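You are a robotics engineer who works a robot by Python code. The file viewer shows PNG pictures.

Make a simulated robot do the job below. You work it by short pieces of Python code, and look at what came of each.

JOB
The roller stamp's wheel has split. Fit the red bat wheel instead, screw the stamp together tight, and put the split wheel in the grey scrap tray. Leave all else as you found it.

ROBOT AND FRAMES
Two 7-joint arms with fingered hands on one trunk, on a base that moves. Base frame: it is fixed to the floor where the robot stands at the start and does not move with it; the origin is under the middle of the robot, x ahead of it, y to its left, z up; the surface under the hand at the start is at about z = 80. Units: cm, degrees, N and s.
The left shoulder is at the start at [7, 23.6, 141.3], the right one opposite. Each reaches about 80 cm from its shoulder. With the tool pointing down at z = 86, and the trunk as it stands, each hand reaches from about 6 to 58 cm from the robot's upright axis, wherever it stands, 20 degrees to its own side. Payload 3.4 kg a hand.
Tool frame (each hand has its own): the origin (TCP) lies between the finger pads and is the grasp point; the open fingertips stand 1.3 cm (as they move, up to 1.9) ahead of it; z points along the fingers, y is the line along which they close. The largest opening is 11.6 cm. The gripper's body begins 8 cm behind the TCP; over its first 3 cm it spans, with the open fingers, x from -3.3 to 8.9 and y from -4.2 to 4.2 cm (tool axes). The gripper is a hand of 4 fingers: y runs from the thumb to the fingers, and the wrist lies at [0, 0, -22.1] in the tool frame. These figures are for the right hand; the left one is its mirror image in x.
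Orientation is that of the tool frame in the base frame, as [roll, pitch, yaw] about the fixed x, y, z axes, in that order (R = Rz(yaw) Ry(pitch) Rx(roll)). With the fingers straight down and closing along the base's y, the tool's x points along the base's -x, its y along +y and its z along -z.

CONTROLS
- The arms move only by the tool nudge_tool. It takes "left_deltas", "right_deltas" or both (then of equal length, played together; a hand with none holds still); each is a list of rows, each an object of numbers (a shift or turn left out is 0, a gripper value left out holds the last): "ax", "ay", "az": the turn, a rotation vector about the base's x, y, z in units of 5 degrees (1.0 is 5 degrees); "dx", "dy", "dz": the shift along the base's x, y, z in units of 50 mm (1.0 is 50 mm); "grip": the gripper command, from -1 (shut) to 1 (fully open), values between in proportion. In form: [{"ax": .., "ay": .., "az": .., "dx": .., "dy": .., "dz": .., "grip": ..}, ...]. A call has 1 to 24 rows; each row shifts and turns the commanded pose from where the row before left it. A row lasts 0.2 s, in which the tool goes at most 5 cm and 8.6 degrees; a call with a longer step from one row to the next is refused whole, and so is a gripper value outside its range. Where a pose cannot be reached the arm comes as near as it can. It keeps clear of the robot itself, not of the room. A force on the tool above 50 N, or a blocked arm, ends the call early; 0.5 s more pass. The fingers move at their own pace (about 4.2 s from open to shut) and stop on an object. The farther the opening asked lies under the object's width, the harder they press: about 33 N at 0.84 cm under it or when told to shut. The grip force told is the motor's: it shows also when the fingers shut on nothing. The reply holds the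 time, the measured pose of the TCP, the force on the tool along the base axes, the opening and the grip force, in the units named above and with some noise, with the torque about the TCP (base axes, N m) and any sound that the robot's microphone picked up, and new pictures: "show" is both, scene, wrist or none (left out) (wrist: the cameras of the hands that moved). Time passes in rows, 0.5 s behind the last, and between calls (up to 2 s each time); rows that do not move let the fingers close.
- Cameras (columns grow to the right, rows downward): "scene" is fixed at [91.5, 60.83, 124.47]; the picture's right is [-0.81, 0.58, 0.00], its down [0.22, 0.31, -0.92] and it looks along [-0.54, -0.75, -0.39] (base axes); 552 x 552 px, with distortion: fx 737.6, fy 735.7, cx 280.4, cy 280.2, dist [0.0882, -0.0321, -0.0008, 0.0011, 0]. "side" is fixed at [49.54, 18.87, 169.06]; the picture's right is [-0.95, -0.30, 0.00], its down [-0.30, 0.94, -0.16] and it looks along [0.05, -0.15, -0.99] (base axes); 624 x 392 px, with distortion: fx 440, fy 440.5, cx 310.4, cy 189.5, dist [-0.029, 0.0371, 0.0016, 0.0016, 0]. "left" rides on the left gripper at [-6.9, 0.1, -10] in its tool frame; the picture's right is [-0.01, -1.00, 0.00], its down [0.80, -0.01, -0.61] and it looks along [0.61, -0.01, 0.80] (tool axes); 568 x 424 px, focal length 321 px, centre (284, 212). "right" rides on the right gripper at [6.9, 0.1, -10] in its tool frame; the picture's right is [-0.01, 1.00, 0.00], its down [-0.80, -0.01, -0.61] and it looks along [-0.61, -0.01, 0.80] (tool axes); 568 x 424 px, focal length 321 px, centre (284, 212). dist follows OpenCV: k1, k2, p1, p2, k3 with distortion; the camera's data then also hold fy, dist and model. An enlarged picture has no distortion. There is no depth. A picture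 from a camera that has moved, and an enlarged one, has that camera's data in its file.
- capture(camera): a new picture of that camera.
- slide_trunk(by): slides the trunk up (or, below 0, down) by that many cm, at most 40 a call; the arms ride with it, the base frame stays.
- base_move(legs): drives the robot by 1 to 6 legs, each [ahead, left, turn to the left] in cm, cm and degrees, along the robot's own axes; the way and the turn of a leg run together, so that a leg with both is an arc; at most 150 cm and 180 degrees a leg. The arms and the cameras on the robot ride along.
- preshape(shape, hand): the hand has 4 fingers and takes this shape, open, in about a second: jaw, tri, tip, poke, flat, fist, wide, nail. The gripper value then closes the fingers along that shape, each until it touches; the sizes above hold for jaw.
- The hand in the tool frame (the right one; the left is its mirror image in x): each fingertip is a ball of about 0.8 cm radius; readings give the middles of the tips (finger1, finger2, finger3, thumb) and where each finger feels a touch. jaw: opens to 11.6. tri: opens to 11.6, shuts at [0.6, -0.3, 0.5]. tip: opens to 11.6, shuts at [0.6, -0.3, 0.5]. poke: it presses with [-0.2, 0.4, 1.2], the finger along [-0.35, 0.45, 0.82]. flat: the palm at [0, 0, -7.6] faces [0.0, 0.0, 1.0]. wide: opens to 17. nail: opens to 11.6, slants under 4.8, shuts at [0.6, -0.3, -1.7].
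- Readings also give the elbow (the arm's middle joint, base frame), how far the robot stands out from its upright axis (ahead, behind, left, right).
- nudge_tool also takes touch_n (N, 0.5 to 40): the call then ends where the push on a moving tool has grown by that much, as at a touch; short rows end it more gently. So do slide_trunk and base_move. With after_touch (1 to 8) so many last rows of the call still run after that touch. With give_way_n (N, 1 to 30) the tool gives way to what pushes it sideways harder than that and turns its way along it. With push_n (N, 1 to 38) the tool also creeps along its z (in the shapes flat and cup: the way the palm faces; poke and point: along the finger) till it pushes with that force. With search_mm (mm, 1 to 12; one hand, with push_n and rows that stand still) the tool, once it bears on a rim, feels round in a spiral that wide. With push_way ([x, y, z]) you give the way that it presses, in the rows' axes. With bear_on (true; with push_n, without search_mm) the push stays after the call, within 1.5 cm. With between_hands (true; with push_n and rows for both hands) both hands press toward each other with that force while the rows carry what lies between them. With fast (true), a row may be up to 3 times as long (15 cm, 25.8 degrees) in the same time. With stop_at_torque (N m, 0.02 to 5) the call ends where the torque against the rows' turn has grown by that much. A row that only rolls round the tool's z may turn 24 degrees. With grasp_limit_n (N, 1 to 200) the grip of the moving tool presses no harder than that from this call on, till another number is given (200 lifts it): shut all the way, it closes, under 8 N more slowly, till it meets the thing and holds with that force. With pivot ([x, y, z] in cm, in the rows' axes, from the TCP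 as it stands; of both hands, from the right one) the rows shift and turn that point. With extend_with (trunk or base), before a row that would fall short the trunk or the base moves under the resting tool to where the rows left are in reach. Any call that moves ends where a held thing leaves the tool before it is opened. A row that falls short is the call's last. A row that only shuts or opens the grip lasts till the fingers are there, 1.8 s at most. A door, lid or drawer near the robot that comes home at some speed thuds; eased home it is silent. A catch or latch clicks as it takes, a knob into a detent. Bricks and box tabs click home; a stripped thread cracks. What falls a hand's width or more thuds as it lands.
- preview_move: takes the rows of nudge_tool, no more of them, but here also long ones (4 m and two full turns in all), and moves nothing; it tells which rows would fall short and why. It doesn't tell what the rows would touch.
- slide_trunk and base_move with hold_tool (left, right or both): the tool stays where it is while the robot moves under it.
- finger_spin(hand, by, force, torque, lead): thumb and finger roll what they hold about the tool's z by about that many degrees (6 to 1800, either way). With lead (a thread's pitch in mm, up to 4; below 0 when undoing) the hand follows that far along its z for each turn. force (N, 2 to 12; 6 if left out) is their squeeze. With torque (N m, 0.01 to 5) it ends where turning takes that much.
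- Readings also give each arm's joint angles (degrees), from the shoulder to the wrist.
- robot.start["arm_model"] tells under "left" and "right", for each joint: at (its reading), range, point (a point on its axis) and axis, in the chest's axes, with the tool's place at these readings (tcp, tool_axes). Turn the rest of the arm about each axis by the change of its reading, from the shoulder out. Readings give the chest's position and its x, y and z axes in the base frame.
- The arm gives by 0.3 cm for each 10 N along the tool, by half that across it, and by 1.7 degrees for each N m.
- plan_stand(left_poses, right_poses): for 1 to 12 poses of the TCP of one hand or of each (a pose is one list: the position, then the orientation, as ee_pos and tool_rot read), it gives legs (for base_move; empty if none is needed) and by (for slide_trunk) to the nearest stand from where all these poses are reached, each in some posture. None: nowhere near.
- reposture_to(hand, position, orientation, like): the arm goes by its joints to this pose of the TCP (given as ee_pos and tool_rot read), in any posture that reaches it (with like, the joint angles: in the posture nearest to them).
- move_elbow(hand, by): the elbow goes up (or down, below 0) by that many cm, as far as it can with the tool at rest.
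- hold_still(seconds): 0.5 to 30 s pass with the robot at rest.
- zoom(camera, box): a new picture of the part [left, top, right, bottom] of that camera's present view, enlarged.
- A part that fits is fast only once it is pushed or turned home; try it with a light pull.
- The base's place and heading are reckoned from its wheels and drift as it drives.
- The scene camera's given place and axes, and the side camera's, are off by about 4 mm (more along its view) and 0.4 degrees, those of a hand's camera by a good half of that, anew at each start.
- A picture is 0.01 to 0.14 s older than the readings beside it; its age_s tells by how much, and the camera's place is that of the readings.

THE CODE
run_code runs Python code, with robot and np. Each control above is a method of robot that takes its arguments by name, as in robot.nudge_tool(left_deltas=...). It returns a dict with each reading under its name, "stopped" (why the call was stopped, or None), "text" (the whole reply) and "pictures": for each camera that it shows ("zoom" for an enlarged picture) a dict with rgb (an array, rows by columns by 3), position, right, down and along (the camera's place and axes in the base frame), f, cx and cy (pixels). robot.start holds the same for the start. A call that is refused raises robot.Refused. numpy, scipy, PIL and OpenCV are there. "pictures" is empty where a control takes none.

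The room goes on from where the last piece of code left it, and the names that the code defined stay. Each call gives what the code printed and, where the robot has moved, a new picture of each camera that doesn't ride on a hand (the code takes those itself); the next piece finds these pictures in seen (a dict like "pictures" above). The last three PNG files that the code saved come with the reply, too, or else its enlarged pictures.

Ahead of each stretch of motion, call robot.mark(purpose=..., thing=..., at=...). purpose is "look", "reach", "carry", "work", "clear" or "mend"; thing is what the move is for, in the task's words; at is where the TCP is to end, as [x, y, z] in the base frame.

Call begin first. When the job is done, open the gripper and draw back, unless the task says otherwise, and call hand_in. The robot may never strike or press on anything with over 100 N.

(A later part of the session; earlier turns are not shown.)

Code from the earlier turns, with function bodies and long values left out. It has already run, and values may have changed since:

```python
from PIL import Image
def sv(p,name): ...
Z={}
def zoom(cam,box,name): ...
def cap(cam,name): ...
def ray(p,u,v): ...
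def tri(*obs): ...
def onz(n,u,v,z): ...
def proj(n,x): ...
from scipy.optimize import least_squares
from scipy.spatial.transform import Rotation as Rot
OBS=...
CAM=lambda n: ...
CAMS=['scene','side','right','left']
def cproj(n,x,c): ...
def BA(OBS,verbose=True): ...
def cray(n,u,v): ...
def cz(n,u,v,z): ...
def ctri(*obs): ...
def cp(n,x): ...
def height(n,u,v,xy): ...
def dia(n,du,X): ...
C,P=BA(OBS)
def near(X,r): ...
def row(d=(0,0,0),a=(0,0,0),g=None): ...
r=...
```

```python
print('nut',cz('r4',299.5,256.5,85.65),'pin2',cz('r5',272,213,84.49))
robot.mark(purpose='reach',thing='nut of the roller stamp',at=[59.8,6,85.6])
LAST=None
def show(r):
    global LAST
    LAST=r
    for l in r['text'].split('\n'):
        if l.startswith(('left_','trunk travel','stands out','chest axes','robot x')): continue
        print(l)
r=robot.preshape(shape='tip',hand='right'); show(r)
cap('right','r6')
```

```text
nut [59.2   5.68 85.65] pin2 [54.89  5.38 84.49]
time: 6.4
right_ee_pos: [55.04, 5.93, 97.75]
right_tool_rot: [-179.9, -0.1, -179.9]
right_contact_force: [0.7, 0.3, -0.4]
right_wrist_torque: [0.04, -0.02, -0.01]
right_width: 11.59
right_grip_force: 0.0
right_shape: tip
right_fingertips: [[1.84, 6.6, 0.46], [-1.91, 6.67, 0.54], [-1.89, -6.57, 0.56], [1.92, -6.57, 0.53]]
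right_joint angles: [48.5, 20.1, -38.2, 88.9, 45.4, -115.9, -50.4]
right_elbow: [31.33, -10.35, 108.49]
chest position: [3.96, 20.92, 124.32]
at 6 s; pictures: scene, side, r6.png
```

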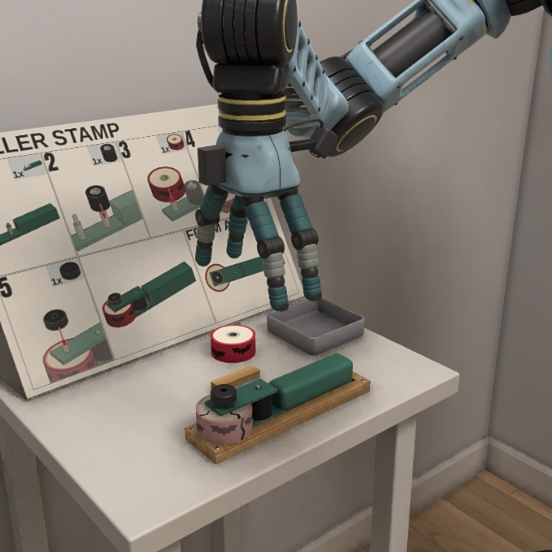

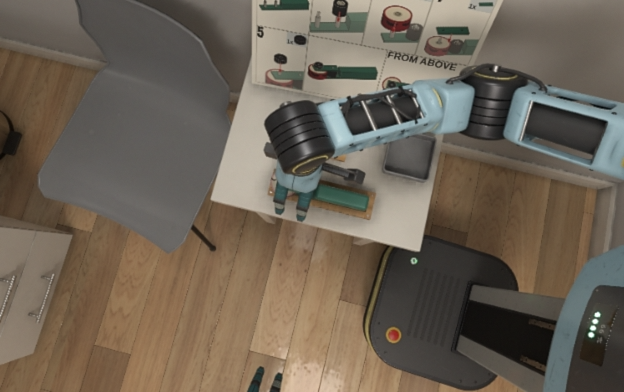

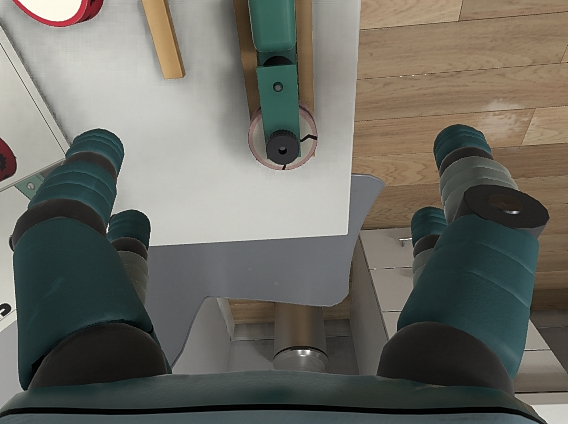

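```python
G=lambda w: float(np.clip(-1+2*w/11.6,-1,1))
def RT(r=None):
    r=r or LAST
    return Rot.from_euler('xyz',r['right_tool_rot'],degrees=True)
def POS(r=None):
    r=r or LAST
    return np.array(r['right_ee_pos'],float)
def DOWN(yaw): return Rot.from_euler('xyz',[180,0,180+yaw],degrees=True)
def tips(r=None):
    r=r or LAST
    return (POS(r)+RT(r).apply(np.array(r['right_fingertips']))).round(2)
def path_rows(pts,R=None,g=None,step=2.0,nmin=2,smooth=True):
    p0=POS();W=np.array([p0]+[np.array(p,float) for p in pts])
    if smooth and len(W)>2:
        out=[W[0]]
        for i in range(1,len(W)-1):
            a,b,c=W[i-1],W[i],W[i+1];la,lc=np.linalg.norm(a-b),np.linalg.norm(c-b);k=min(1.5,la*.4,lc*.4)
            A=b+(a-b)/la*k;B=b+(c-b)/lc*k
            out+=[(1-t)**2*A+2*t*(1-t)*b+t*t*B for t in np.linspace(0,1,7)]
        W=np.array(out+[W[-1]])
    s=np.r_[0,np.cumsum(np.linalg.norm(np.diff(W,axis=0),axis=1))]
    rv=np.degrees((R*RT().inv()).as_rotvec()) if R is not None else np.zeros(3)
    n=int(min(24,max(nmin,np.ceil(1.3*s[-1]/step),np.ceil(1.3*np.linalg.norm(rv)/7))))
    t=np.linspace(0,1,n+1);e=0.4*t+0.6*(3*t*t-2*t**3)
    Q=np.stack([np.interp(e*s[-1],s,W[:,i]) for i in range(3)],1)
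    return [row(Q[i+1]-Q[i],rv*(e[i+1]-e[i]),g) for i in range(n)]
def go(pts,R=None,g=None,step=2.0,nmin=2,pre=[],post=[],**kw):
    rows=pre+path_rows(pts,R,g,step,nmin)+post
    pv=robot.preview_move(right_deltas=rows)
    if 'right hand would fall short' in pv:
        print('NOT MOVED',pv['text']);return None
    r=robot.nudge_tool(right_deltas=rows,**kw);show(r);print('tips',tips().tolist());return r
YAW=3.9
robot.mark(purpose='reach',thing='nut of the roller stamp',at=[59.9,6,88.6])
go([[59.9,6.0,88.6]],DOWN(YAW),G(4.2),nmin=13)
cap('right','r7'); zoom('scene',[170,310,300,440],'s6')
```

```text
time: 10.3
right_ee_pos: [59.8, 5.96, 88.76]
right_tool_rot: [179.9, 0.0, -176.3]
right_contact_force: [-0.4, 0.7, -0.2]
right_wrist_torque: [0.0, 0.03, 0.02]
right_width: 4.1
right_grip_force: 0.1
right_shape: tip
right_fingertips: [[1.89, 2.91, 0.48], [-1.82, 2.9, 0.49], [-1.92, -2.85, 0.51], [1.96, -2.88, 0.5]]
right_joint angles: [53.1, 18.2, -50.7, 66.5, 47.8, -95.8, -60.1]
right_elbow: [33.18, -8.91, 109.8]
right joints allow a turn about the tool's z of: [260.0, -120.0]
chest position: [3.97, 20.92, 124.31]
tips [[57.73, 8.74, 88.29], [61.43, 8.97, 88.28], [61.9, 3.24, 88.25], [58.03, 2.96, 88.25]]
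at 10 s; pictures: scene, side, r7.png, s6.png
```

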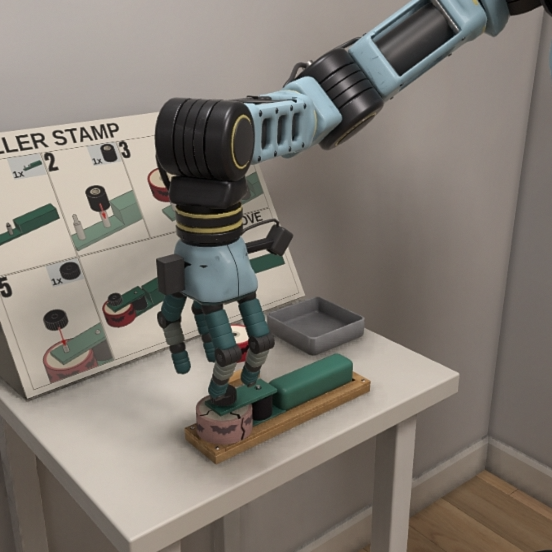

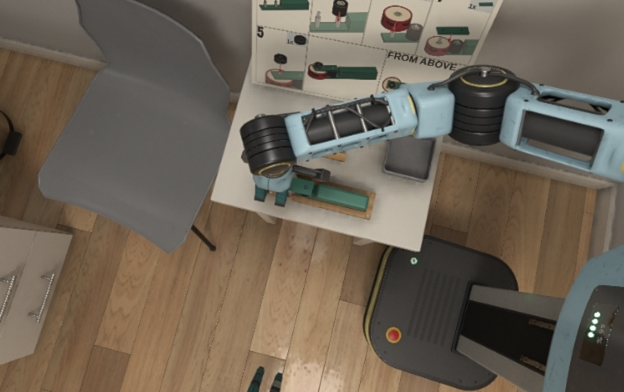

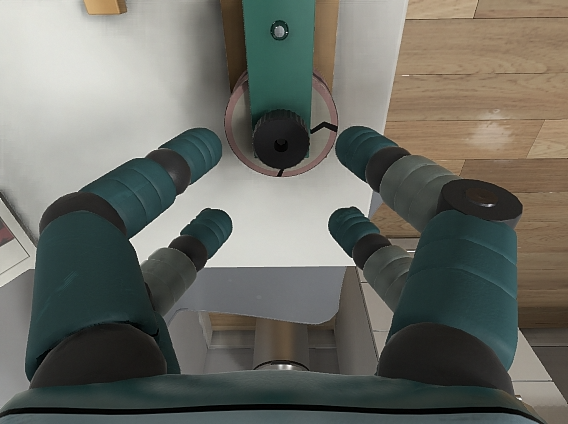

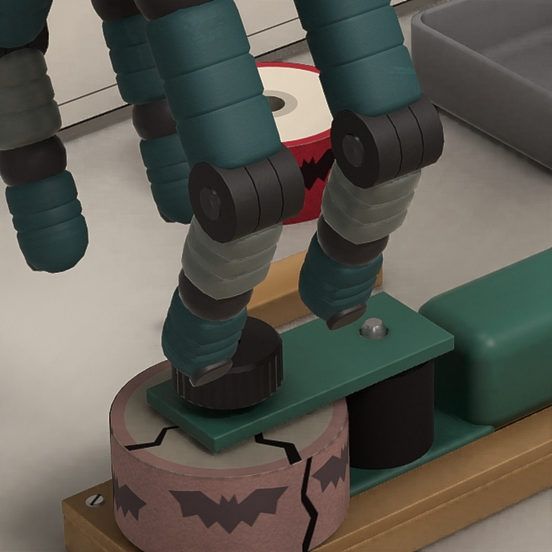

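```python
import cv2
def overlay(n,pts,rad=None,name=None,col=(255,255,0),raw=False):
    im=Z[n]['rgb'].copy()
    for X in pts:
        u=(proj if raw else cp)(n,X);d=(np.array(X)-Z[n]['position'])
        cv2.drawMarker(im,(int(round(u[0])),int(round(u[1]))),col,cv2.MARKER_CROSS,10,1)
        if rad:
            w=d/np.linalg.norm(d);a=np.cross(w,[0,1,0.1]);a/=np.linalg.norm(a);b=np.cross(w,a)
            q=(proj if raw else cp)(n,np.array([X+rad*(np.cos(t)*a+np.sin(t)*b) for t in np.linspace(0,6.284,60)]))
            cv2.polylines(im,[np.round(q*16).astype(np.int32)],True,col,1,cv2.LINE_AA,4)
    Image.fromarray(im).save(name or n+'_o.png')
zoom('right',[230,95,330,170],'r8')
zoom('right',[160,105,400,285],'r9')
T=POS()+RT().apply([[1.9,2.88,.5],[-1.9,2.88,.5],[-1.9,-2.88,.5],[1.9,-2.88,.5]])
overlay('r9',T,0.8,raw=True); overlay('s6',T+[-0.12,0.27,0],0.8); sv(Z['r8'],'r8b.png')
```

```text
at 10 s; pictures: r9_o.png, s6_o.png, r8b.png
```

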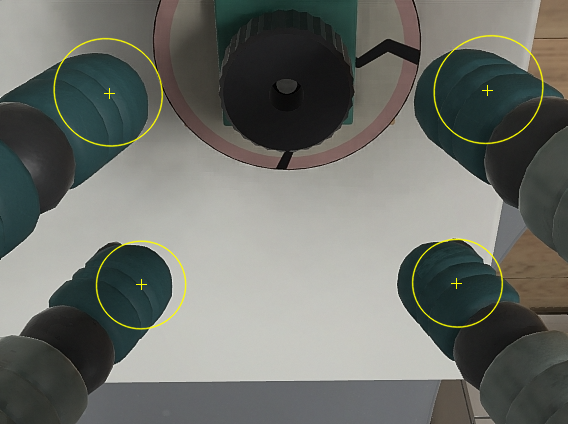

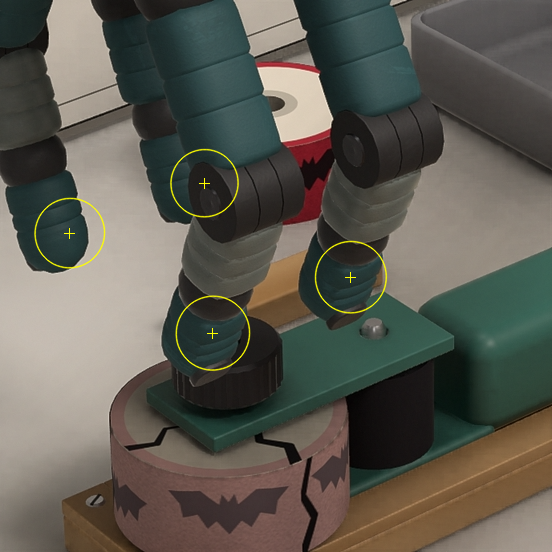

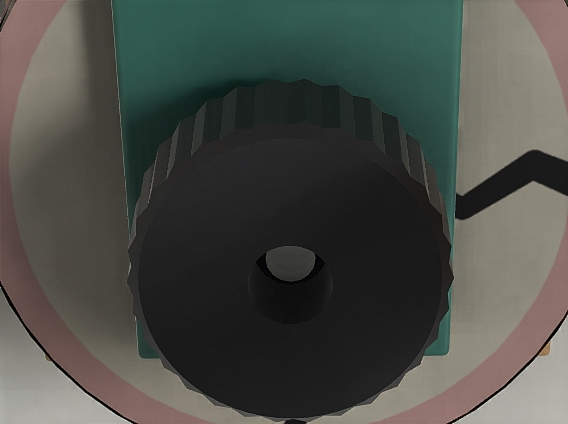

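```python
ST={}  # readings that go with the pictures
ST['r7']=LAST
zoom('right',[120,115,240,205],'r10');zoom('right',[320,115,440,205],'r11');zoom('right',[135,195,255,285],'r12');zoom('right',[305,195,425,285],'r13')
def mosaic(names,out,cols=2):
    ims=[Z[n]['rgb'] if isinstance(n,str) else n for n in names];h=max(i.shape[0] for i in ims);w=max(i.shape[1] for i in ims)
    M=np.zeros((h*((len(ims)+cols-1)//cols),w*cols,3),np.uint8)
    for k,i in enumerate(ims):M[(k//cols)*h:(k//cols)*h+i.shape[0],(k%cols)*w:(k%cols)*w+i.shape[1]]=i
    Image.fromarray(M).save(out)
zoom('scene',[165,310,275,420],'s7')
zoom('right',[230,0,330,75],'r14')
mosaic(['r10','r11','r12','r13'],'m.png')
```

```text
at 10 s; pictures: s7.png, r14.png, m.png
```

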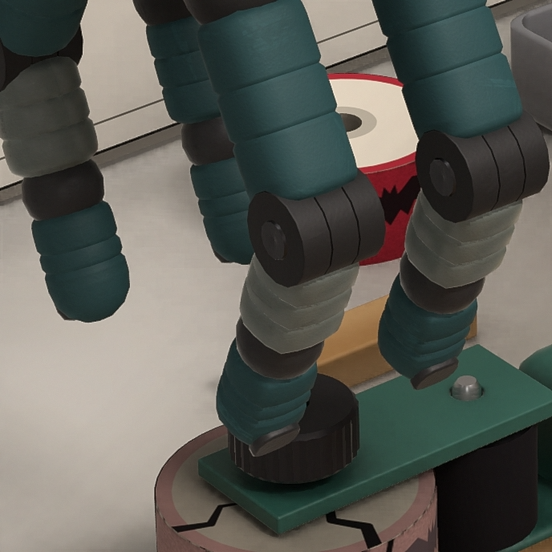

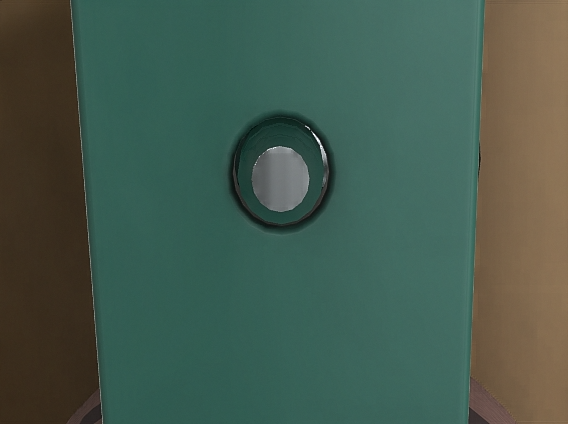

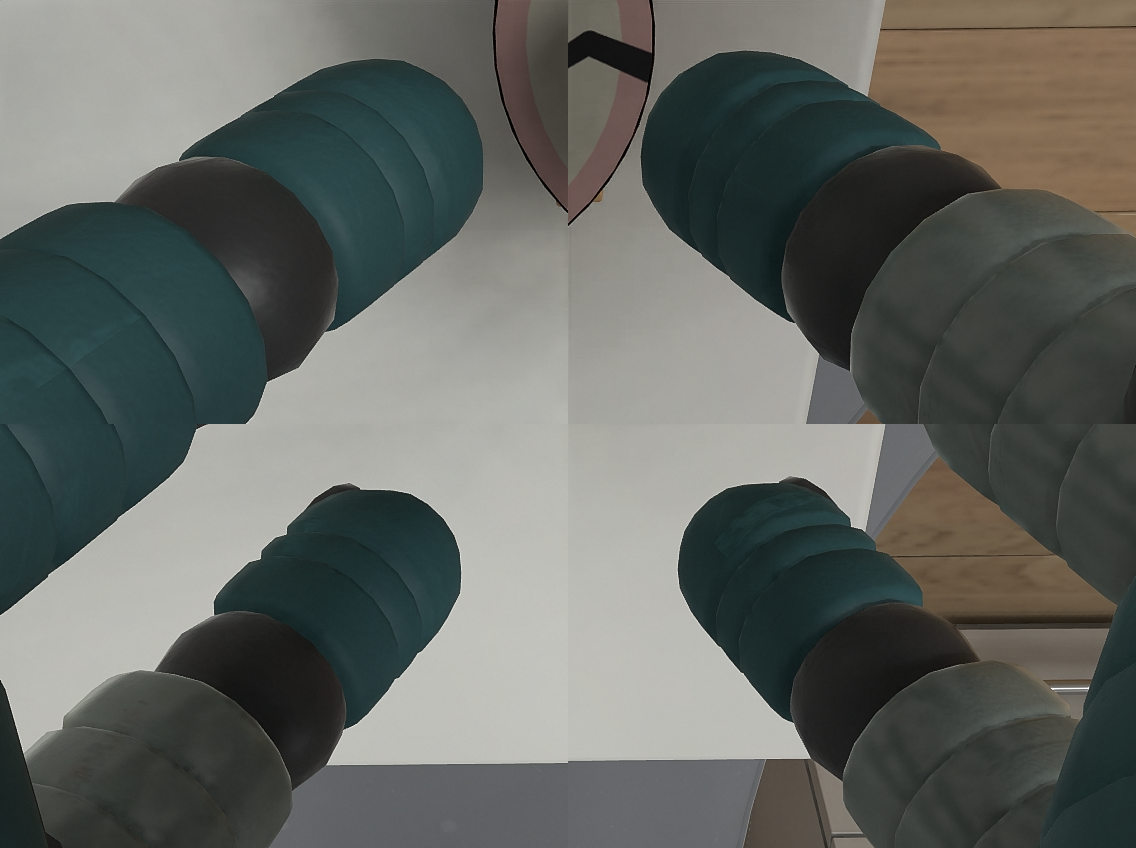

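```python
OBS['nut']+=[('r4',299.5,256.5),('r8',290.5,284.5)]
OBS['pin2']+=[('r5',272,213),('r14',280,179)]
OBS['pA']+=[('r4',211,305),('r8',138,358)]
OBS['pB']+=[('r4',403,292),('r8',450,356)]
OBS['pC']+=[('r5',378,79)]
OBS['pD']+=[('r5',149,97)]
OBS['stud']=[('r4',299.5,241),('r8',290.5,257)]
OBS['hole2']=[('r5',272.5,207),('r14',281.5,170),('s1',387,155)]
PRE={'r0','r1','r2'}
SIL=[('tip',1,-1,'r10',[(375,59),(410,63),(445,81),(468,107),(482,145),(482,180),(472,212),(455,237)]),
('tip',1,1,'r11',[(182,51),(147,54),(110,75),(87,103),(74,140),(74,175),(84,205),(100,227)]),
('tip',-1,-1,'r12',[(380,65),(410,69),(437,86),(454,111),(461,141),(457,171),(444,196)]),
('tip',-1,1,'r13',[(192,60),(160,64),(133,82),(117,106),(110,138),(114,168),(127,193)]),
('ball',1,-1,'r10',[(130,187),(165,163),(205,156),(250,164),(290,190),(320,228),(336,275),(332,320),(300,366)]),
('ball',1,1,'r11',[(417,176),(382,152),(337,145),(292,157),(252,187),(225,228),(214,275),(222,316),(252,355)]),
('ball',-1,-1,'r12',[(165,236),(190,204),(240,187),(285,198),(322,231),(344,276),(341,314),(322,346)]),
('ball',-1,1,'r13',[(402,221),(377,195),(327,178),(282,190),(244,224),(223,271),(227,306),(247,338)]),
('tip',-1,-1,'s7',[(45,285),(52,305),(85,321),(110,315),(125,298),(129,280)]),
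('ball',-1,-1,'s7',[(22,190),(104,188)]),('ball',-1,1,'s7',[(236,340),(275,380)]),('ball',1,1,'s7',[(400,272),(485,275),(440,313)]),
('tip',-1,1,'s7',[(216,400),(221,425),(238,443)]),('tip',1,1,'s7',[(378,335),(383,358),(400,376)])]
def to_old(X,dr):  # present robot frame -> frame of the fixed cameras
    c=np.array([55,6,0.]);return Rot.from_euler('z',dr[2],degrees=True).apply(X-c)+c+[dr[0],dr[1],0]
def bray(n,u,v,c):
    p=Z[n];A=np.array([p['right'],p['down'],p['along']])
    d=Rot.from_rotvec(np.radians(c[3:])).inv().apply([(u-p['cx'])/p['f'],(v-p['cy'])/p['f'],1])@A
    return p['position']+c[:3]@A,d/np.linalg.norm(d)
isold=lambda n: CAM(n)!='right' or n in PRE
def BA2():
    names=list(OBS);x0=np.concatenate([np.zeros(24),[0,0,0,4,-1.5,.8,.8]]+[P.get(k,tri(*OBS[k])[0]) for k in names])
    def res(x):
        C=dict(zip(CAMS,x[:24].reshape(4,6)));dr=x[24:27];yb,zb,rb,rt=x[27:31];PP=x[31:].reshape(-1,3);r=[]
        for k,X in zip(names,PP):
            for n,u,v in OBS[k]:
                s=max(1.5,0.03*Z[n]['f']/np.linalg.norm(X-Z[n]['position']))
                r+=list((cproj(n,to_old(X,dr) if isold(n) else X,C[CAM(n)])-[u,v])/s)
        for kind,sx,sy,n,pts in SIL:
            X=POS(ST['r7'])+RT(ST['r7']).apply([1.9*sx,sy*(2.87 if kind=='tip' else yb),.5 if kind=='tip' else zb])
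            if isold(n):X=to_old(X,dr)
            for u,v in pts:
                o,d=bray(n,u,v,C[CAM(n)]);r.append((np.linalg.norm(np.cross(X-o,d))-(rt if kind=='tip' else rb))/(.08 if kind=='tip' else .03))
        for c in CAMS:
            s=1 if c in('scene','side') else .6
            r+=list(C[c]/(s*np.array([.25,.25,.4,.25,.25,.25])))
        r+=list(dr/[.3,.3,.3])
        return np.array(r)
    s=least_squares(res,x0);x=s.x
    sd=np.sqrt(np.diag(np.linalg.inv(s.jac.T@s.jac)))
    C=dict(zip(CAMS,x[:24].reshape(4,6)));PP=dict(zip(names,x[31:].reshape(-1,3)))
    print('cost',s.cost,len(s.fun),x[24:31].round(2))
    for c in C:print(c,C[c].round(2))
    for k,d in zip(PP,sd[31:].reshape(-1,3)):print(k,PP[k].round(2),d.round(2))
    return C,PP,x[24:27]
C,P,DR=BA2()
def cp(n,x): return cproj(n,to_old(np.array(x,float),DR) if isold(n) else x,C[CAM(n)])
def cray(n,u,v):
    o,d=bray(n,u,v,C[CAM(n)])
    if isold(n):
        c=np.array([55,6,0.]);Ri=Rot.from_euler('z',-DR[2],degrees=True);o=Ri.apply(o-c-[DR[0],DR[1],0])+c;d=Ri.apply(d)
    return o,d
overlay('r9',T,0.8); overlay('s7',T,0.8)
```

```text
cost 38.09167361190054 206 [-0.11  0.23  0.02  3.71 -1.3   0.81  0.77]
scene [ 0.21  0.05 -0.19  0.12 -0.27 -0.05]
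side [ 0.01  0.08 -0.56  0.14 -0.04  0.06]
right [ 0.23 -0.04 -0.45 -0.05 -0.12 -0.15]
left [ 0. -0. -0. -0. -0.  0.]
nut [58.93  5.98 85.92] [0.02 0.02 0.05]
pin2 [54.6   5.69 84.78] [0.02 0.02 0.05]
pA [60.41  4.67 84.42] [0.02 0.02 0.05]
pB [60.24  7.47 84.4 ] [0.02 0.02 0.05]
pC [53.12  6.99 84.46] [0.03 0.03 0.06]
pD [53.29  4.17 84.37] [0.03 0.03 0.06]
sc1 [61.26  8.3  81.39] [0.04 0.05 0.07]
sc2 [61.55  3.96 81.4 ] [0.04 0.06 0.07]
red [48.13 -9.47 82.5 ] [0.06 0.05 0.09]
bA [48.95 -3.98 80.91] [0.05 0.05 0.08]
bB [48.87 -2.42 80.93] [0.05 0.05 0.08]
bC [54.93 -3.56 80.93] [0.05 0.04 0.07]
bD [54.77 -2.03 81.02] [0.05 0.05 0.11]
stud [58.73  5.97 85.81] [0.56 0.03 1.19]
hole2 [54.59  5.69 84.47] [0.03 0.02 0.06]
at 10 s; pictures: r9_o.png, s7_o.png
```

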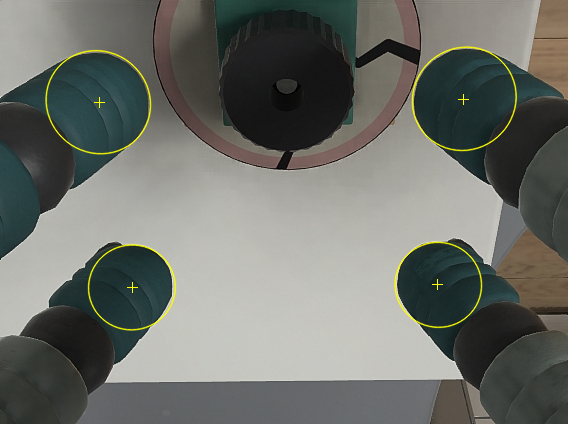

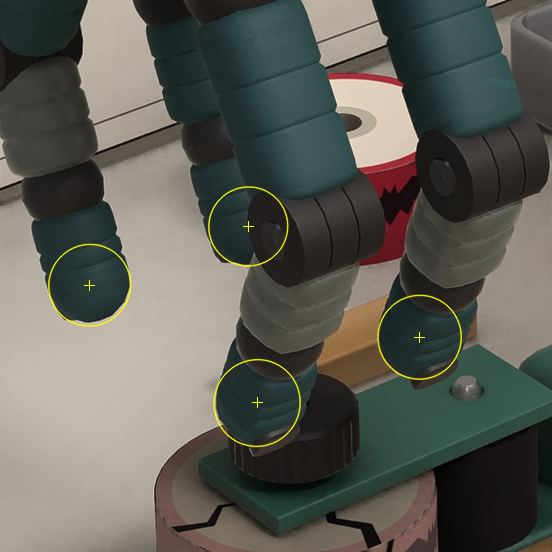

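```python
AX=np.array([58.93,5.98]);U=np.array([np.cos(np.radians(YAW)),np.sin(np.radians(YAW))])
tgt=np.r_[AX+1.9*U,85.9]
robot.mark(purpose='reach',thing='nut of the roller stamp',at=tgt.tolist())
go([tgt+[-0.1,0,1.3],tgt],DOWN(YAW),G(3.3),step=1.0,nmin=5)
zoom('right',[190,80,370,215],'r15'); zoom('scene',[175,345,275,445],'s8')
```

```text
time: 11.7
right_ee_pos: [60.74, 6.15, 86.0]
right_tool_rot: [179.9, -0.1, -176.3]
right_contact_force: [0.0, 0.4, 0.4]
right_wrist_torque: [0.01, -0.03, 0.02]
right_width: 3.34
right_grip_force: 0.0
right_shape: tip
right_fingertips: [[1.9, 2.44, 0.47], [-1.92, 2.4, 0.54], [-1.93, -2.42, 0.55], [1.86, -2.42, 0.56]]
right_joint angles: [53.5, 14.8, -51.8, 58.1, 46.5, -90.8, -63.1]
right_elbow: [33.39, -7.47, 109.76]
right joints allow a turn about the tool's z of: [260.0, -110.0]
chest position: [3.98, 20.93, 124.31]
tips [[58.69, 8.46, 85.54], [62.5, 8.67, 85.46], [62.82, 3.86, 85.44], [59.04, 3.62, 85.44]]
at 12 s; pictures: scene, side, r15.png, s8.png
```

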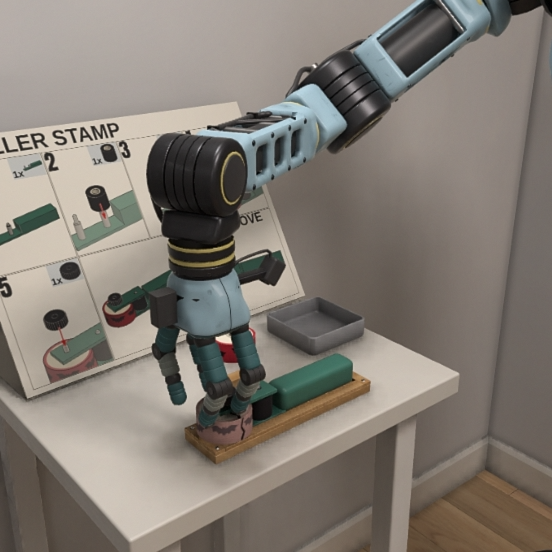

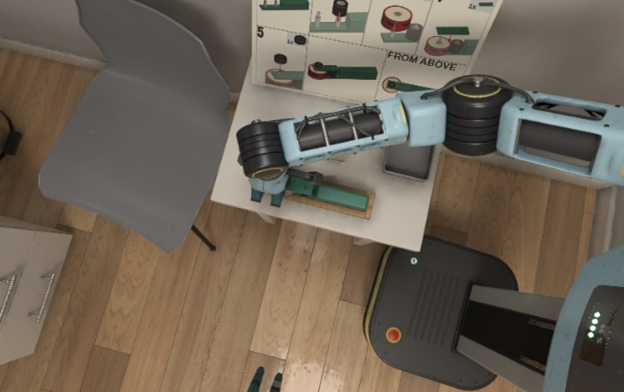

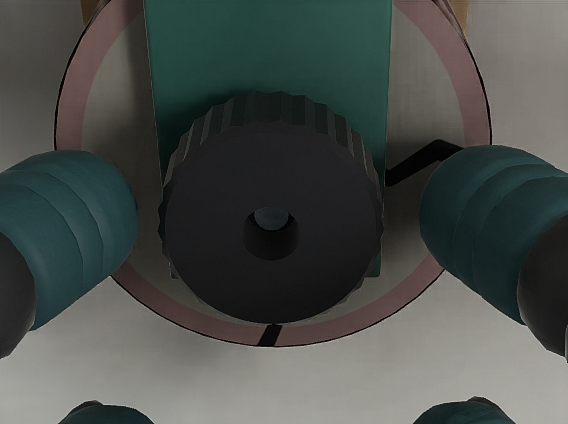

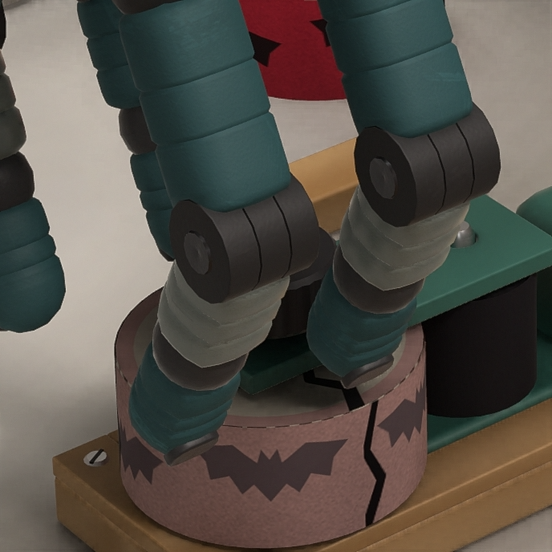

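```python
print(cp('r15',P['nut']))
robot.mark(purpose='work',thing='nut of the roller stamp',at=tgt.tolist())
r=robot.nudge_tool(right_deltas=[row((0.08,-0.07,-0.05),g=G(2.9)),row(g=G(1.7))],grasp_limit_n=12);show(r);print(tips())
zoom('right',[190,80,370,215],'r16')
r=robot.finger_spin(hand='right',by=-40,force=12);show(r);print(tips())
zoom('right',[190,80,370,215],'r17'); cap('right','r18')
```

```text
[266.94320211 239.50749903]
time: 13.2
right_ee_pos: [60.68, 6.11, 85.81]
right_tool_rot: [179.9, 0.0, -176.3]
right_contact_force: [0.7, 1.4, 0.4]
right_wrist_torque: [0.0, -0.05, -0.03]
right_width: 1.98
right_grip_force: 12.0
right_shape: tip
right_fingertips: [[1.94, 1.86, 0.39], [-1.88, 0.56, 0.13], [-1.84, -0.56, 0.13], [1.92, -1.65, 0.36]]
right_touch: [[1.95, 1.28, 0.39], -, -, [1.79, -1.21, 0.42]]
right_joint angles: [53.5, 14.8, -51.8, 57.7, 46.5, -90.5, -63.4]
right_elbow: [33.39, -7.47, 109.76]
right joints allow a turn about the tool's z of: [260.0, -110.0]
chest position: [3.99, 20.93, 124.31]
[[58.62  7.84 85.42]
 [62.52  6.79 85.68]
 [62.55  5.67 85.68]
 [58.87  4.34 85.45]]
time: 22.1
right_ee_pos: [60.06, 6.38, 86.03]
right_tool_rot: [179.2, 0.5, -176.4]
right_contact_force: [0.3, -0.5, -0.3]
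right_mean force: [-1.1, -0.19, -0.23]
right_wrist_torque: [0.0, 0.0, 0.0]
right_width: 2.8
right_grip_force: 0.0
right_shape: tip
right_fingertips: [[1.91, 2.23, 0.5], [-1.85, 2.16, 0.47], [-1.81, -2.23, 0.51], [1.94, -2.29, 0.5]]
right_joint angles: [51.4, 16.3, -50.4, 62.4, 45.9, -91.6, -61.9]
right_elbow: [32.58, -8.3, 109.09]
chest position: [3.98, 20.93, 124.31]
fingers rolled: -40.0
strokes: 1
[[58.02  8.49 85.54]
 [61.77  8.66 85.61]
 [62.01  4.28 85.5 ]
 [58.27  3.98 85.48]]
at 22 s; pictures: scene, side, r16.png, r17.png, r18.png
```

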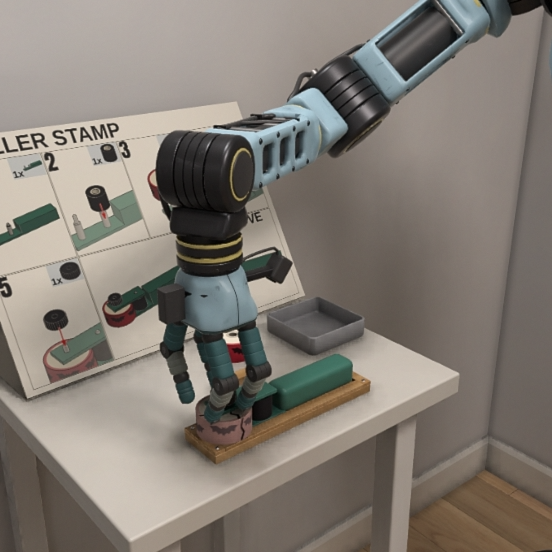

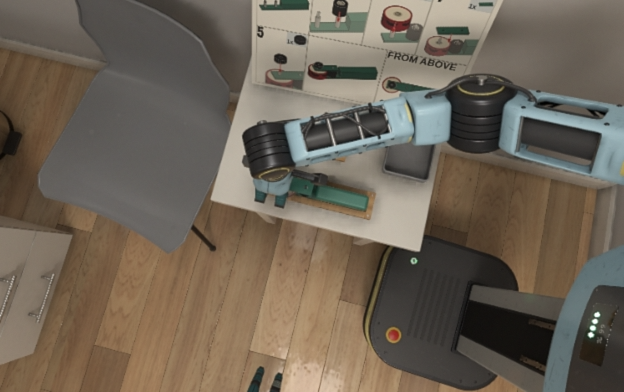

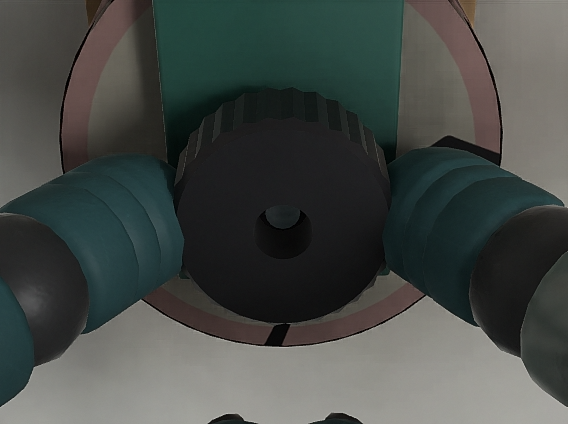

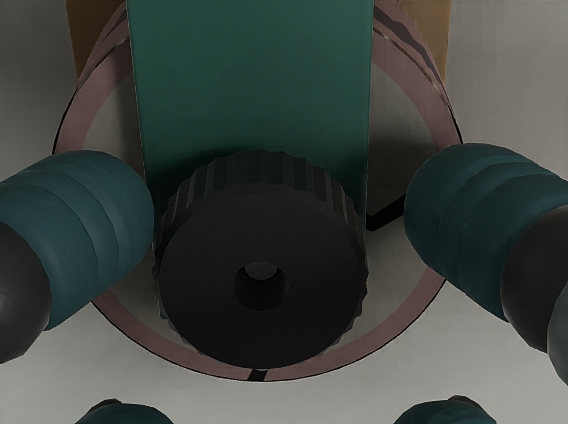

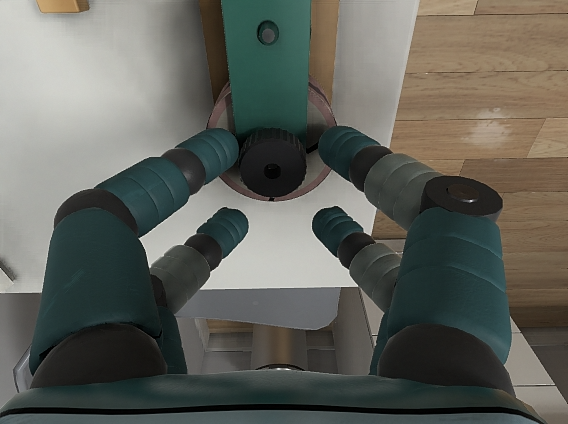

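```python
print('r16 nut z',height('r16',283.5,233,AX),cz('r16',283.5,233,85.92),'r17',height('r17',261.5,286,AX),cz('r17',261.5,286,85.92),'crack',cz('r16',275,346,84.02),cz('r17',257,381,84.02),cz('r15',266,346,84.02))
def psi(r=None):
    x=RT(r).apply([-1,0,0]);a=np.degrees(np.arctan2(x[1],x[0]));return a-360 if a>122 else a
def uv(a):return np.array([np.cos(np.radians(a)),np.sin(np.radians(a))])
def pinch(r=None): return POS(r)+RT(r).apply([1.9,0,0.45])
robot.mark(purpose='mend',thing='nut of the roller stamp',at=tgt.tolist())
go([tgt+[0.05,0,0]],DOWN(YAW),G(3.3),step=0.5,nmin=4)
print(pinch())
zoom('right',[190,80,370,215],'r19')
```

```text
r16 nut z 86.01 [58.98  6.   85.92] r17 85.79 [58.85  6.02 85.92] crack [61.77  6.   84.02] [61.62  6.02 84.02] [61.63  6.03 84.02]
time: 23.4
right_ee_pos: [60.97, 6.18, 85.83]
right_tool_rot: [-179.8, -0.1, -176.0]
right_contact_force: [-0.8, 0.1, 0.4]
right_wrist_torque: [-0.02, -0.02, 0.02]
right_width: 3.13
right_grip_force: 0.2
right_shape: tip
right_fingertips: [[1.92, 2.44, 0.48], [-1.89, 2.39, 0.46], [-1.9, -2.51, 0.52], [1.89, -2.44, 0.48]]
right_joint angles: [53.4, 14.2, -51.0, 57.3, 45.5, -91.0, -64.0]
right_elbow: [33.36, -7.43, 109.71]
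right joints allow a turn about the tool's z of: [260.0, -110.0]
chest position: [3.98, 20.94, 124.31]
tips [[58.88, 8.48, 85.34], [62.69, 8.69, 85.36], [63.04, 3.81, 85.32], [59.25, 3.61, 85.36]]
[59.07395728  6.04584115 85.38331955]
at 23 s; pictures: scene, side, r19.png
```

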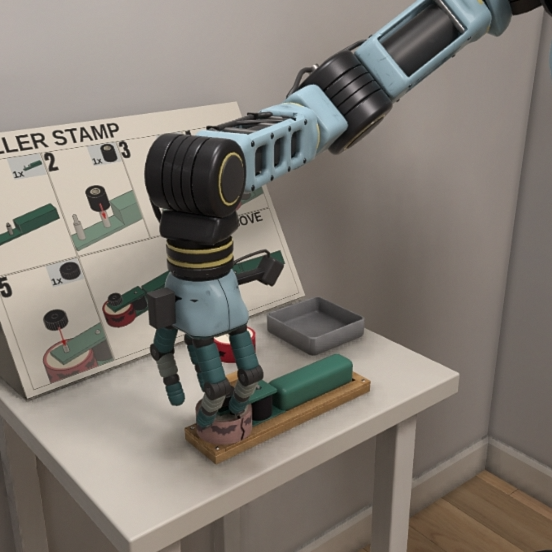

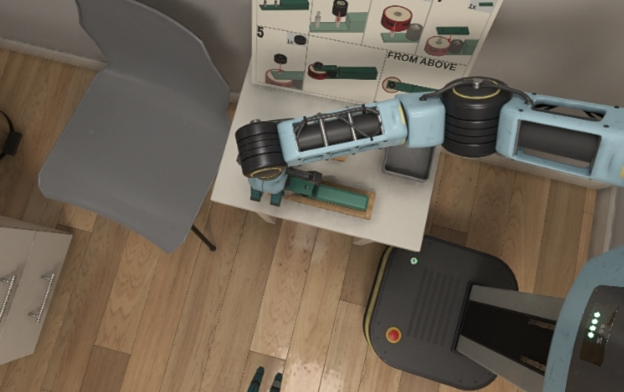

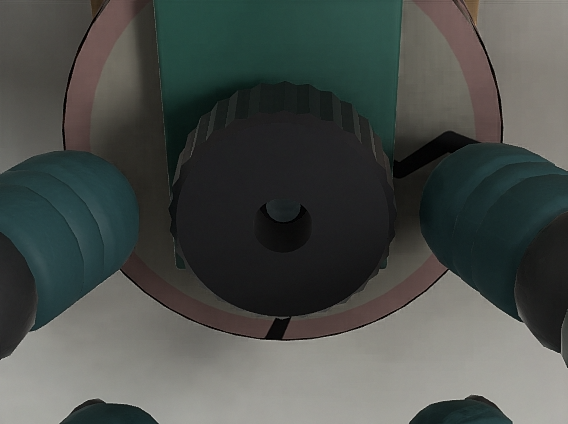

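```python
print([robot.capture(camera='right')['pictures']['right']['position'].tolist() for i in range(3)])
print(robot.preview_move(right_deltas=[row()])['text'])
def arc_rows(a1,z1,c=None,g=None,per=8.3,n=None,a0=None,p0=None):
    c=AX if c is None else np.array(c)
    tilt=np.zeros(3)
    if a0 is None:
        a0=psi();p0=POS();tilt=np.degrees((DOWN(a0)*RT().inv()).as_rotvec())
    n=n or int(np.ceil(abs(a1-a0)/per))+1
    w=np.ones(n);w[0]=w[-1]=.5;e=np.r_[0,np.cumsum(w)]/w.sum()
    off=p0[:2]-(c+1.9*uv(a0));rows=[];prev=p0
    for i in range(1,n+1):
        a=a0+(a1-a0)*e[i];p=np.r_[c+1.9*uv(a)+off*max(0,1-i/3),p0[2]+(z1-p0[2])*e[i]]
        rows.append(row(p-prev,np.array([0,0,(a1-a0)*(e[i]-e[i-1])])+(tilt*0.6 if i==1 else 0),g));prev=p
    return rows
robot.mark(purpose='work',thing='nut of the roller stamp',at=np.r_[AX+1.9*uv(104),85.95].tolist())
rows=[row((-0.08,-0.04,0.05),g=G(2.6)),row(g=G(1.6))]+arc_rows(104,85.97,a0=psi(),p0=POS()+[-0.1,-0.05,0.05])
print(robot.preview_move(right_deltas=rows)['text'])
r=robot.nudge_tool(right_deltas=rows,grasp_limit_n=14);show(r);print(pinch(),psi())
zoom('right',[190,80,370,215],'r20'); zoom('scene',[175,345,275,445],'s9')
```

```text
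[[54.01, 5.65, 95.91], [54.01, 5.65, 95.91], [54.01, 5.65, 95.91]]
every row is in reach
right fingertips at the last pose, as now bent (base frame): [[58.9, 8.4, 85.4], [62.7, 8.6, 85.4], [63.0, 3.8, 85.4], [59.2, 3.5, 85.4]]
every row is in reach
right fingertips at the last pose, as now bent (base frame): [[56.5, 5.3, 85.6], [55.7, 9.0, 85.6], [60.3, 10.1, 85.6], [61.2, 6.4, 85.6]]
time: 27.5
right_ee_pos: [58.42, 7.77, 86.04]
right_tool_rot: [-179.9, -0.2, -76.1]
right_contact_force: [-0.1, -0.3, -0.4]
right_wrist_torque: [0.03, 0.05, 0.0]
right_width: 1.96
right_grip_force: 13.7
right_shape: tip
right_fingertips: [[1.88, 1.81, 0.38], [-1.9, 0.7, 0.02], [-1.89, -0.63, -0.03], [1.88, -1.81, 0.42]]
right_touch: [[1.82, 1.2, 0.4], -, -, [1.87, -1.19, 0.36]]
right_joint angles: [56.1, 20.3, -63.6, 67.2, 55.7, -88.6, -153.9]
right_elbow: [33.43, -9.93, 110.4]
right joints allow a turn about the tool's z of: [360.0, -20.0]
chest position: [3.99, 20.92, 124.31]
[58.87757025  5.9243138  85.59663566] 103.90000000000002
at 27 s; pictures: scene, side, r20.png, s9.png
```

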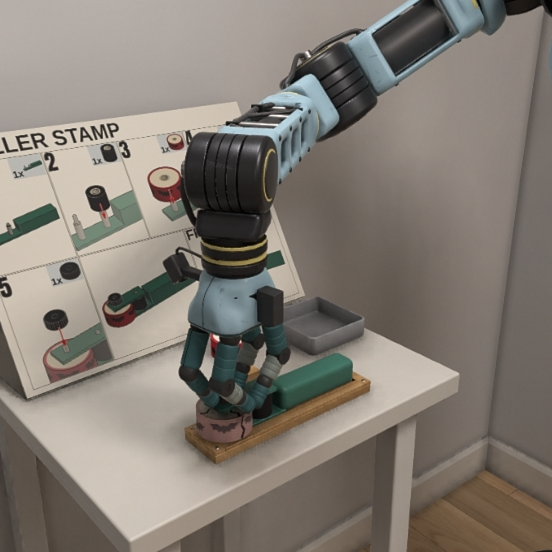

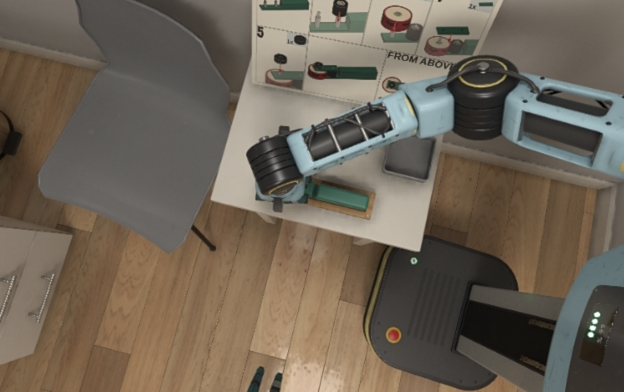

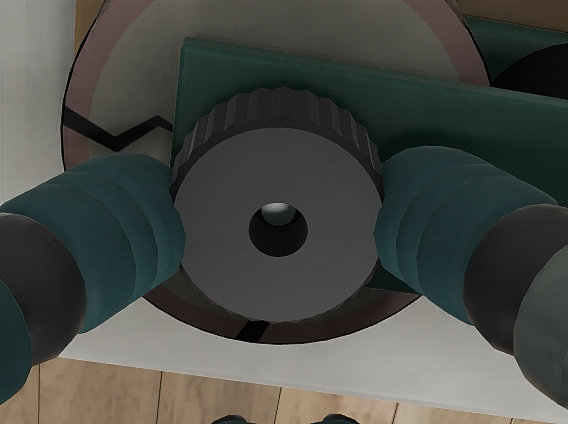

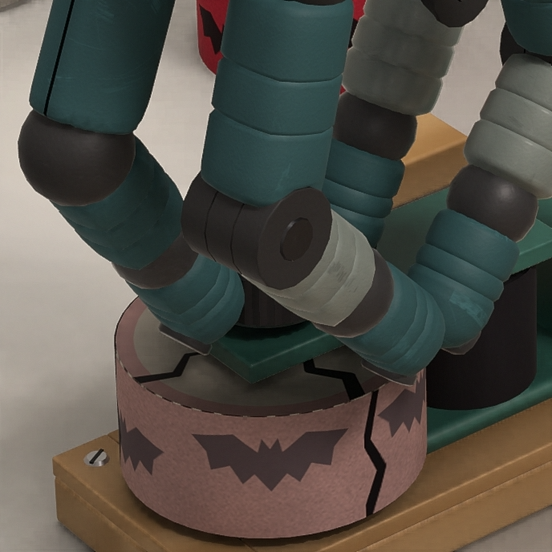

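```python
def brief(r,tag=''):
    global LAST
    LAST=r
    print(tag,'t',r['time'],'stop',r['stopped'],'pinch',pinch().round(2),'psi',round(psi(),1),'rot',r['right_tool_rot'][:2],'F',r['right_contact_force'],'T',r['right_wrist_torque'],'w',r['right_width'],'g',r['right_grip_force'],'j7',r['right_joint angles'][6],'touch',r.get('right_touch'),[l for l in r['text'].split('\n') if 'sound' in l or 'heard' in l])
def turn_rows(da,per=18,first=(0,0,0),last=(0,0,0),g=None,tilt=(0,0,0)):
    s=np.sign(da);m=abs(da)-16;n=int(np.ceil(m/per))
    return [row(first,np.array([0,0,8*s])+tilt,g)]+[row(a=(0,0,s*m/n)) for i in range(n)]+[row(last,(0,0,8*s))]
def piv(): 
    v=RT().apply([1.9,0,0]);return [float(v[0]),float(v[1]),0.0]
robot.mark(purpose='work',thing='nut of the roller stamp',at=np.r_[AX+1.9*uv(-226),85.95].tolist())
rows=[row((0,0,-0.15)),row(g=G(3.5))]+turn_rows(-330,20,first=(0.03,0.03,0.5),last=(0,0,-0.45))
try:
    r=robot.nudge_tool(right_deltas=rows,pivot=piv());show(r);brief(r)
except robot.Refused as e: print('refused',e)
zoom('right',[190,80,370,215],'r21'); zoom('scene',[175,345,275,445],'s10')
```

```text
refused row 4 steps farther than a row can; nothing moved
at 27 s; pictures: scene, side, r21.png, s10.png
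```

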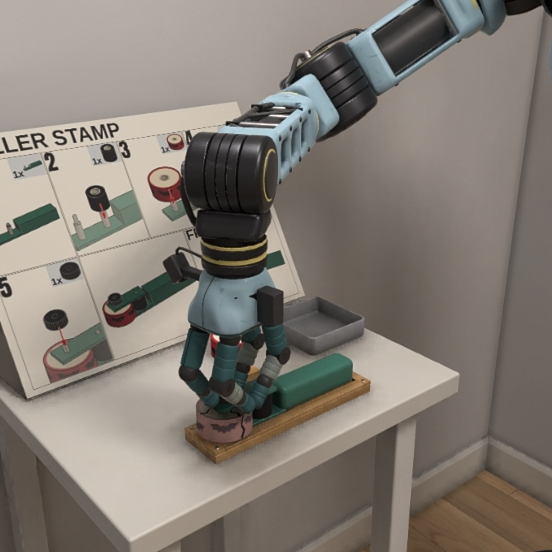

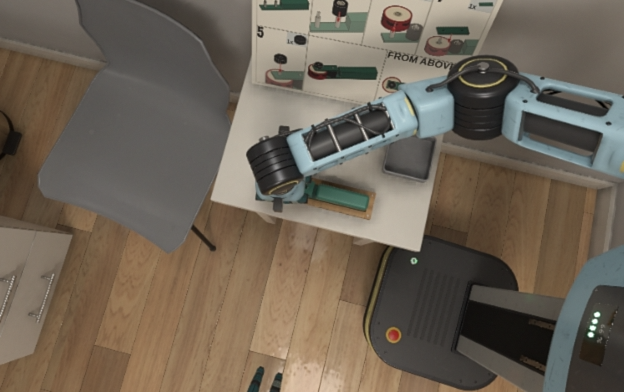

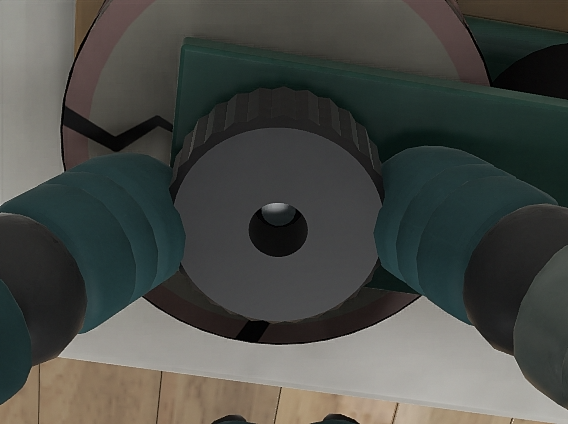

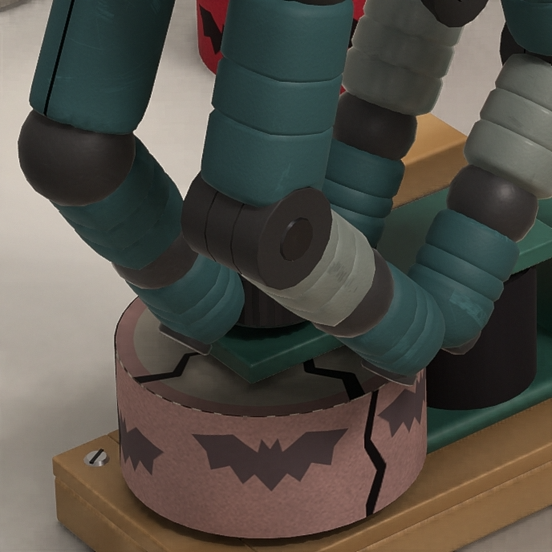

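```python
r=robot.nudge_tool(right_deltas=[row((0,0,-0.15)),row(g=G(3.6))]);brief(r,'open')
c=np.r_[AX,0]-pinch();
rows=turn_rows(-330,16,first=(c[0]*.5,c[1]*.5,0.5),last=(0,0,-0.45))
r=robot.nudge_tool(right_deltas=rows,pivot=piv(),fast=True);show(r);brief(r)
zoom('right',[190,80,370,215],'r21'); zoom('scene',[175,345,275,445],'s10')
```

```text
open t 28.7 stop None pinch [58.86  5.76 85.41] psi 103.8 rot [-179.9, -0.3] F [0.1, -0.4, 0.3] T [0.03, -0.01, -0.01] w 3.57 g 0.1 j7 -154.0 touch None []
time: 33.7
right_ee_pos: [57.62, 7.29, 85.87]
right_tool_rot: [-180.0, 0.2, -46.3]
right_contact_force: [-0.6, -0.1, -0.7]
right_wrist_torque: [0.0, 0.0, 0.03]
right_width: 3.53
right_grip_force: 0.2
right_shape: tip
right_fingertips: [[1.81, 2.61, 0.42], [-1.83, 2.57, 0.34], [-1.92, -2.67, 0.4], [1.9, -2.57, 0.54]]
right_joint angles: [33.6, -6.6, -10.2, 70.4, 0.4, -104.6, 148.5]
right_elbow: [27.86, 0.87, 103.44]
right joints allow a turn about the tool's z of: [30.0, -350.0]
chest position: [3.95, 20.96, 124.3]
 t 33.7 stop None pinch [58.93  5.92 85.41] psi -226.3 rot [-180.0, 0.2] F [-0.6, -0.1, -0.7] T [0.0, 0.0, 0.03] w 3.53 g 0.2 j7 148.5 touch None []
at 34 s; pictures: scene, side, r21.png, s10.png
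```

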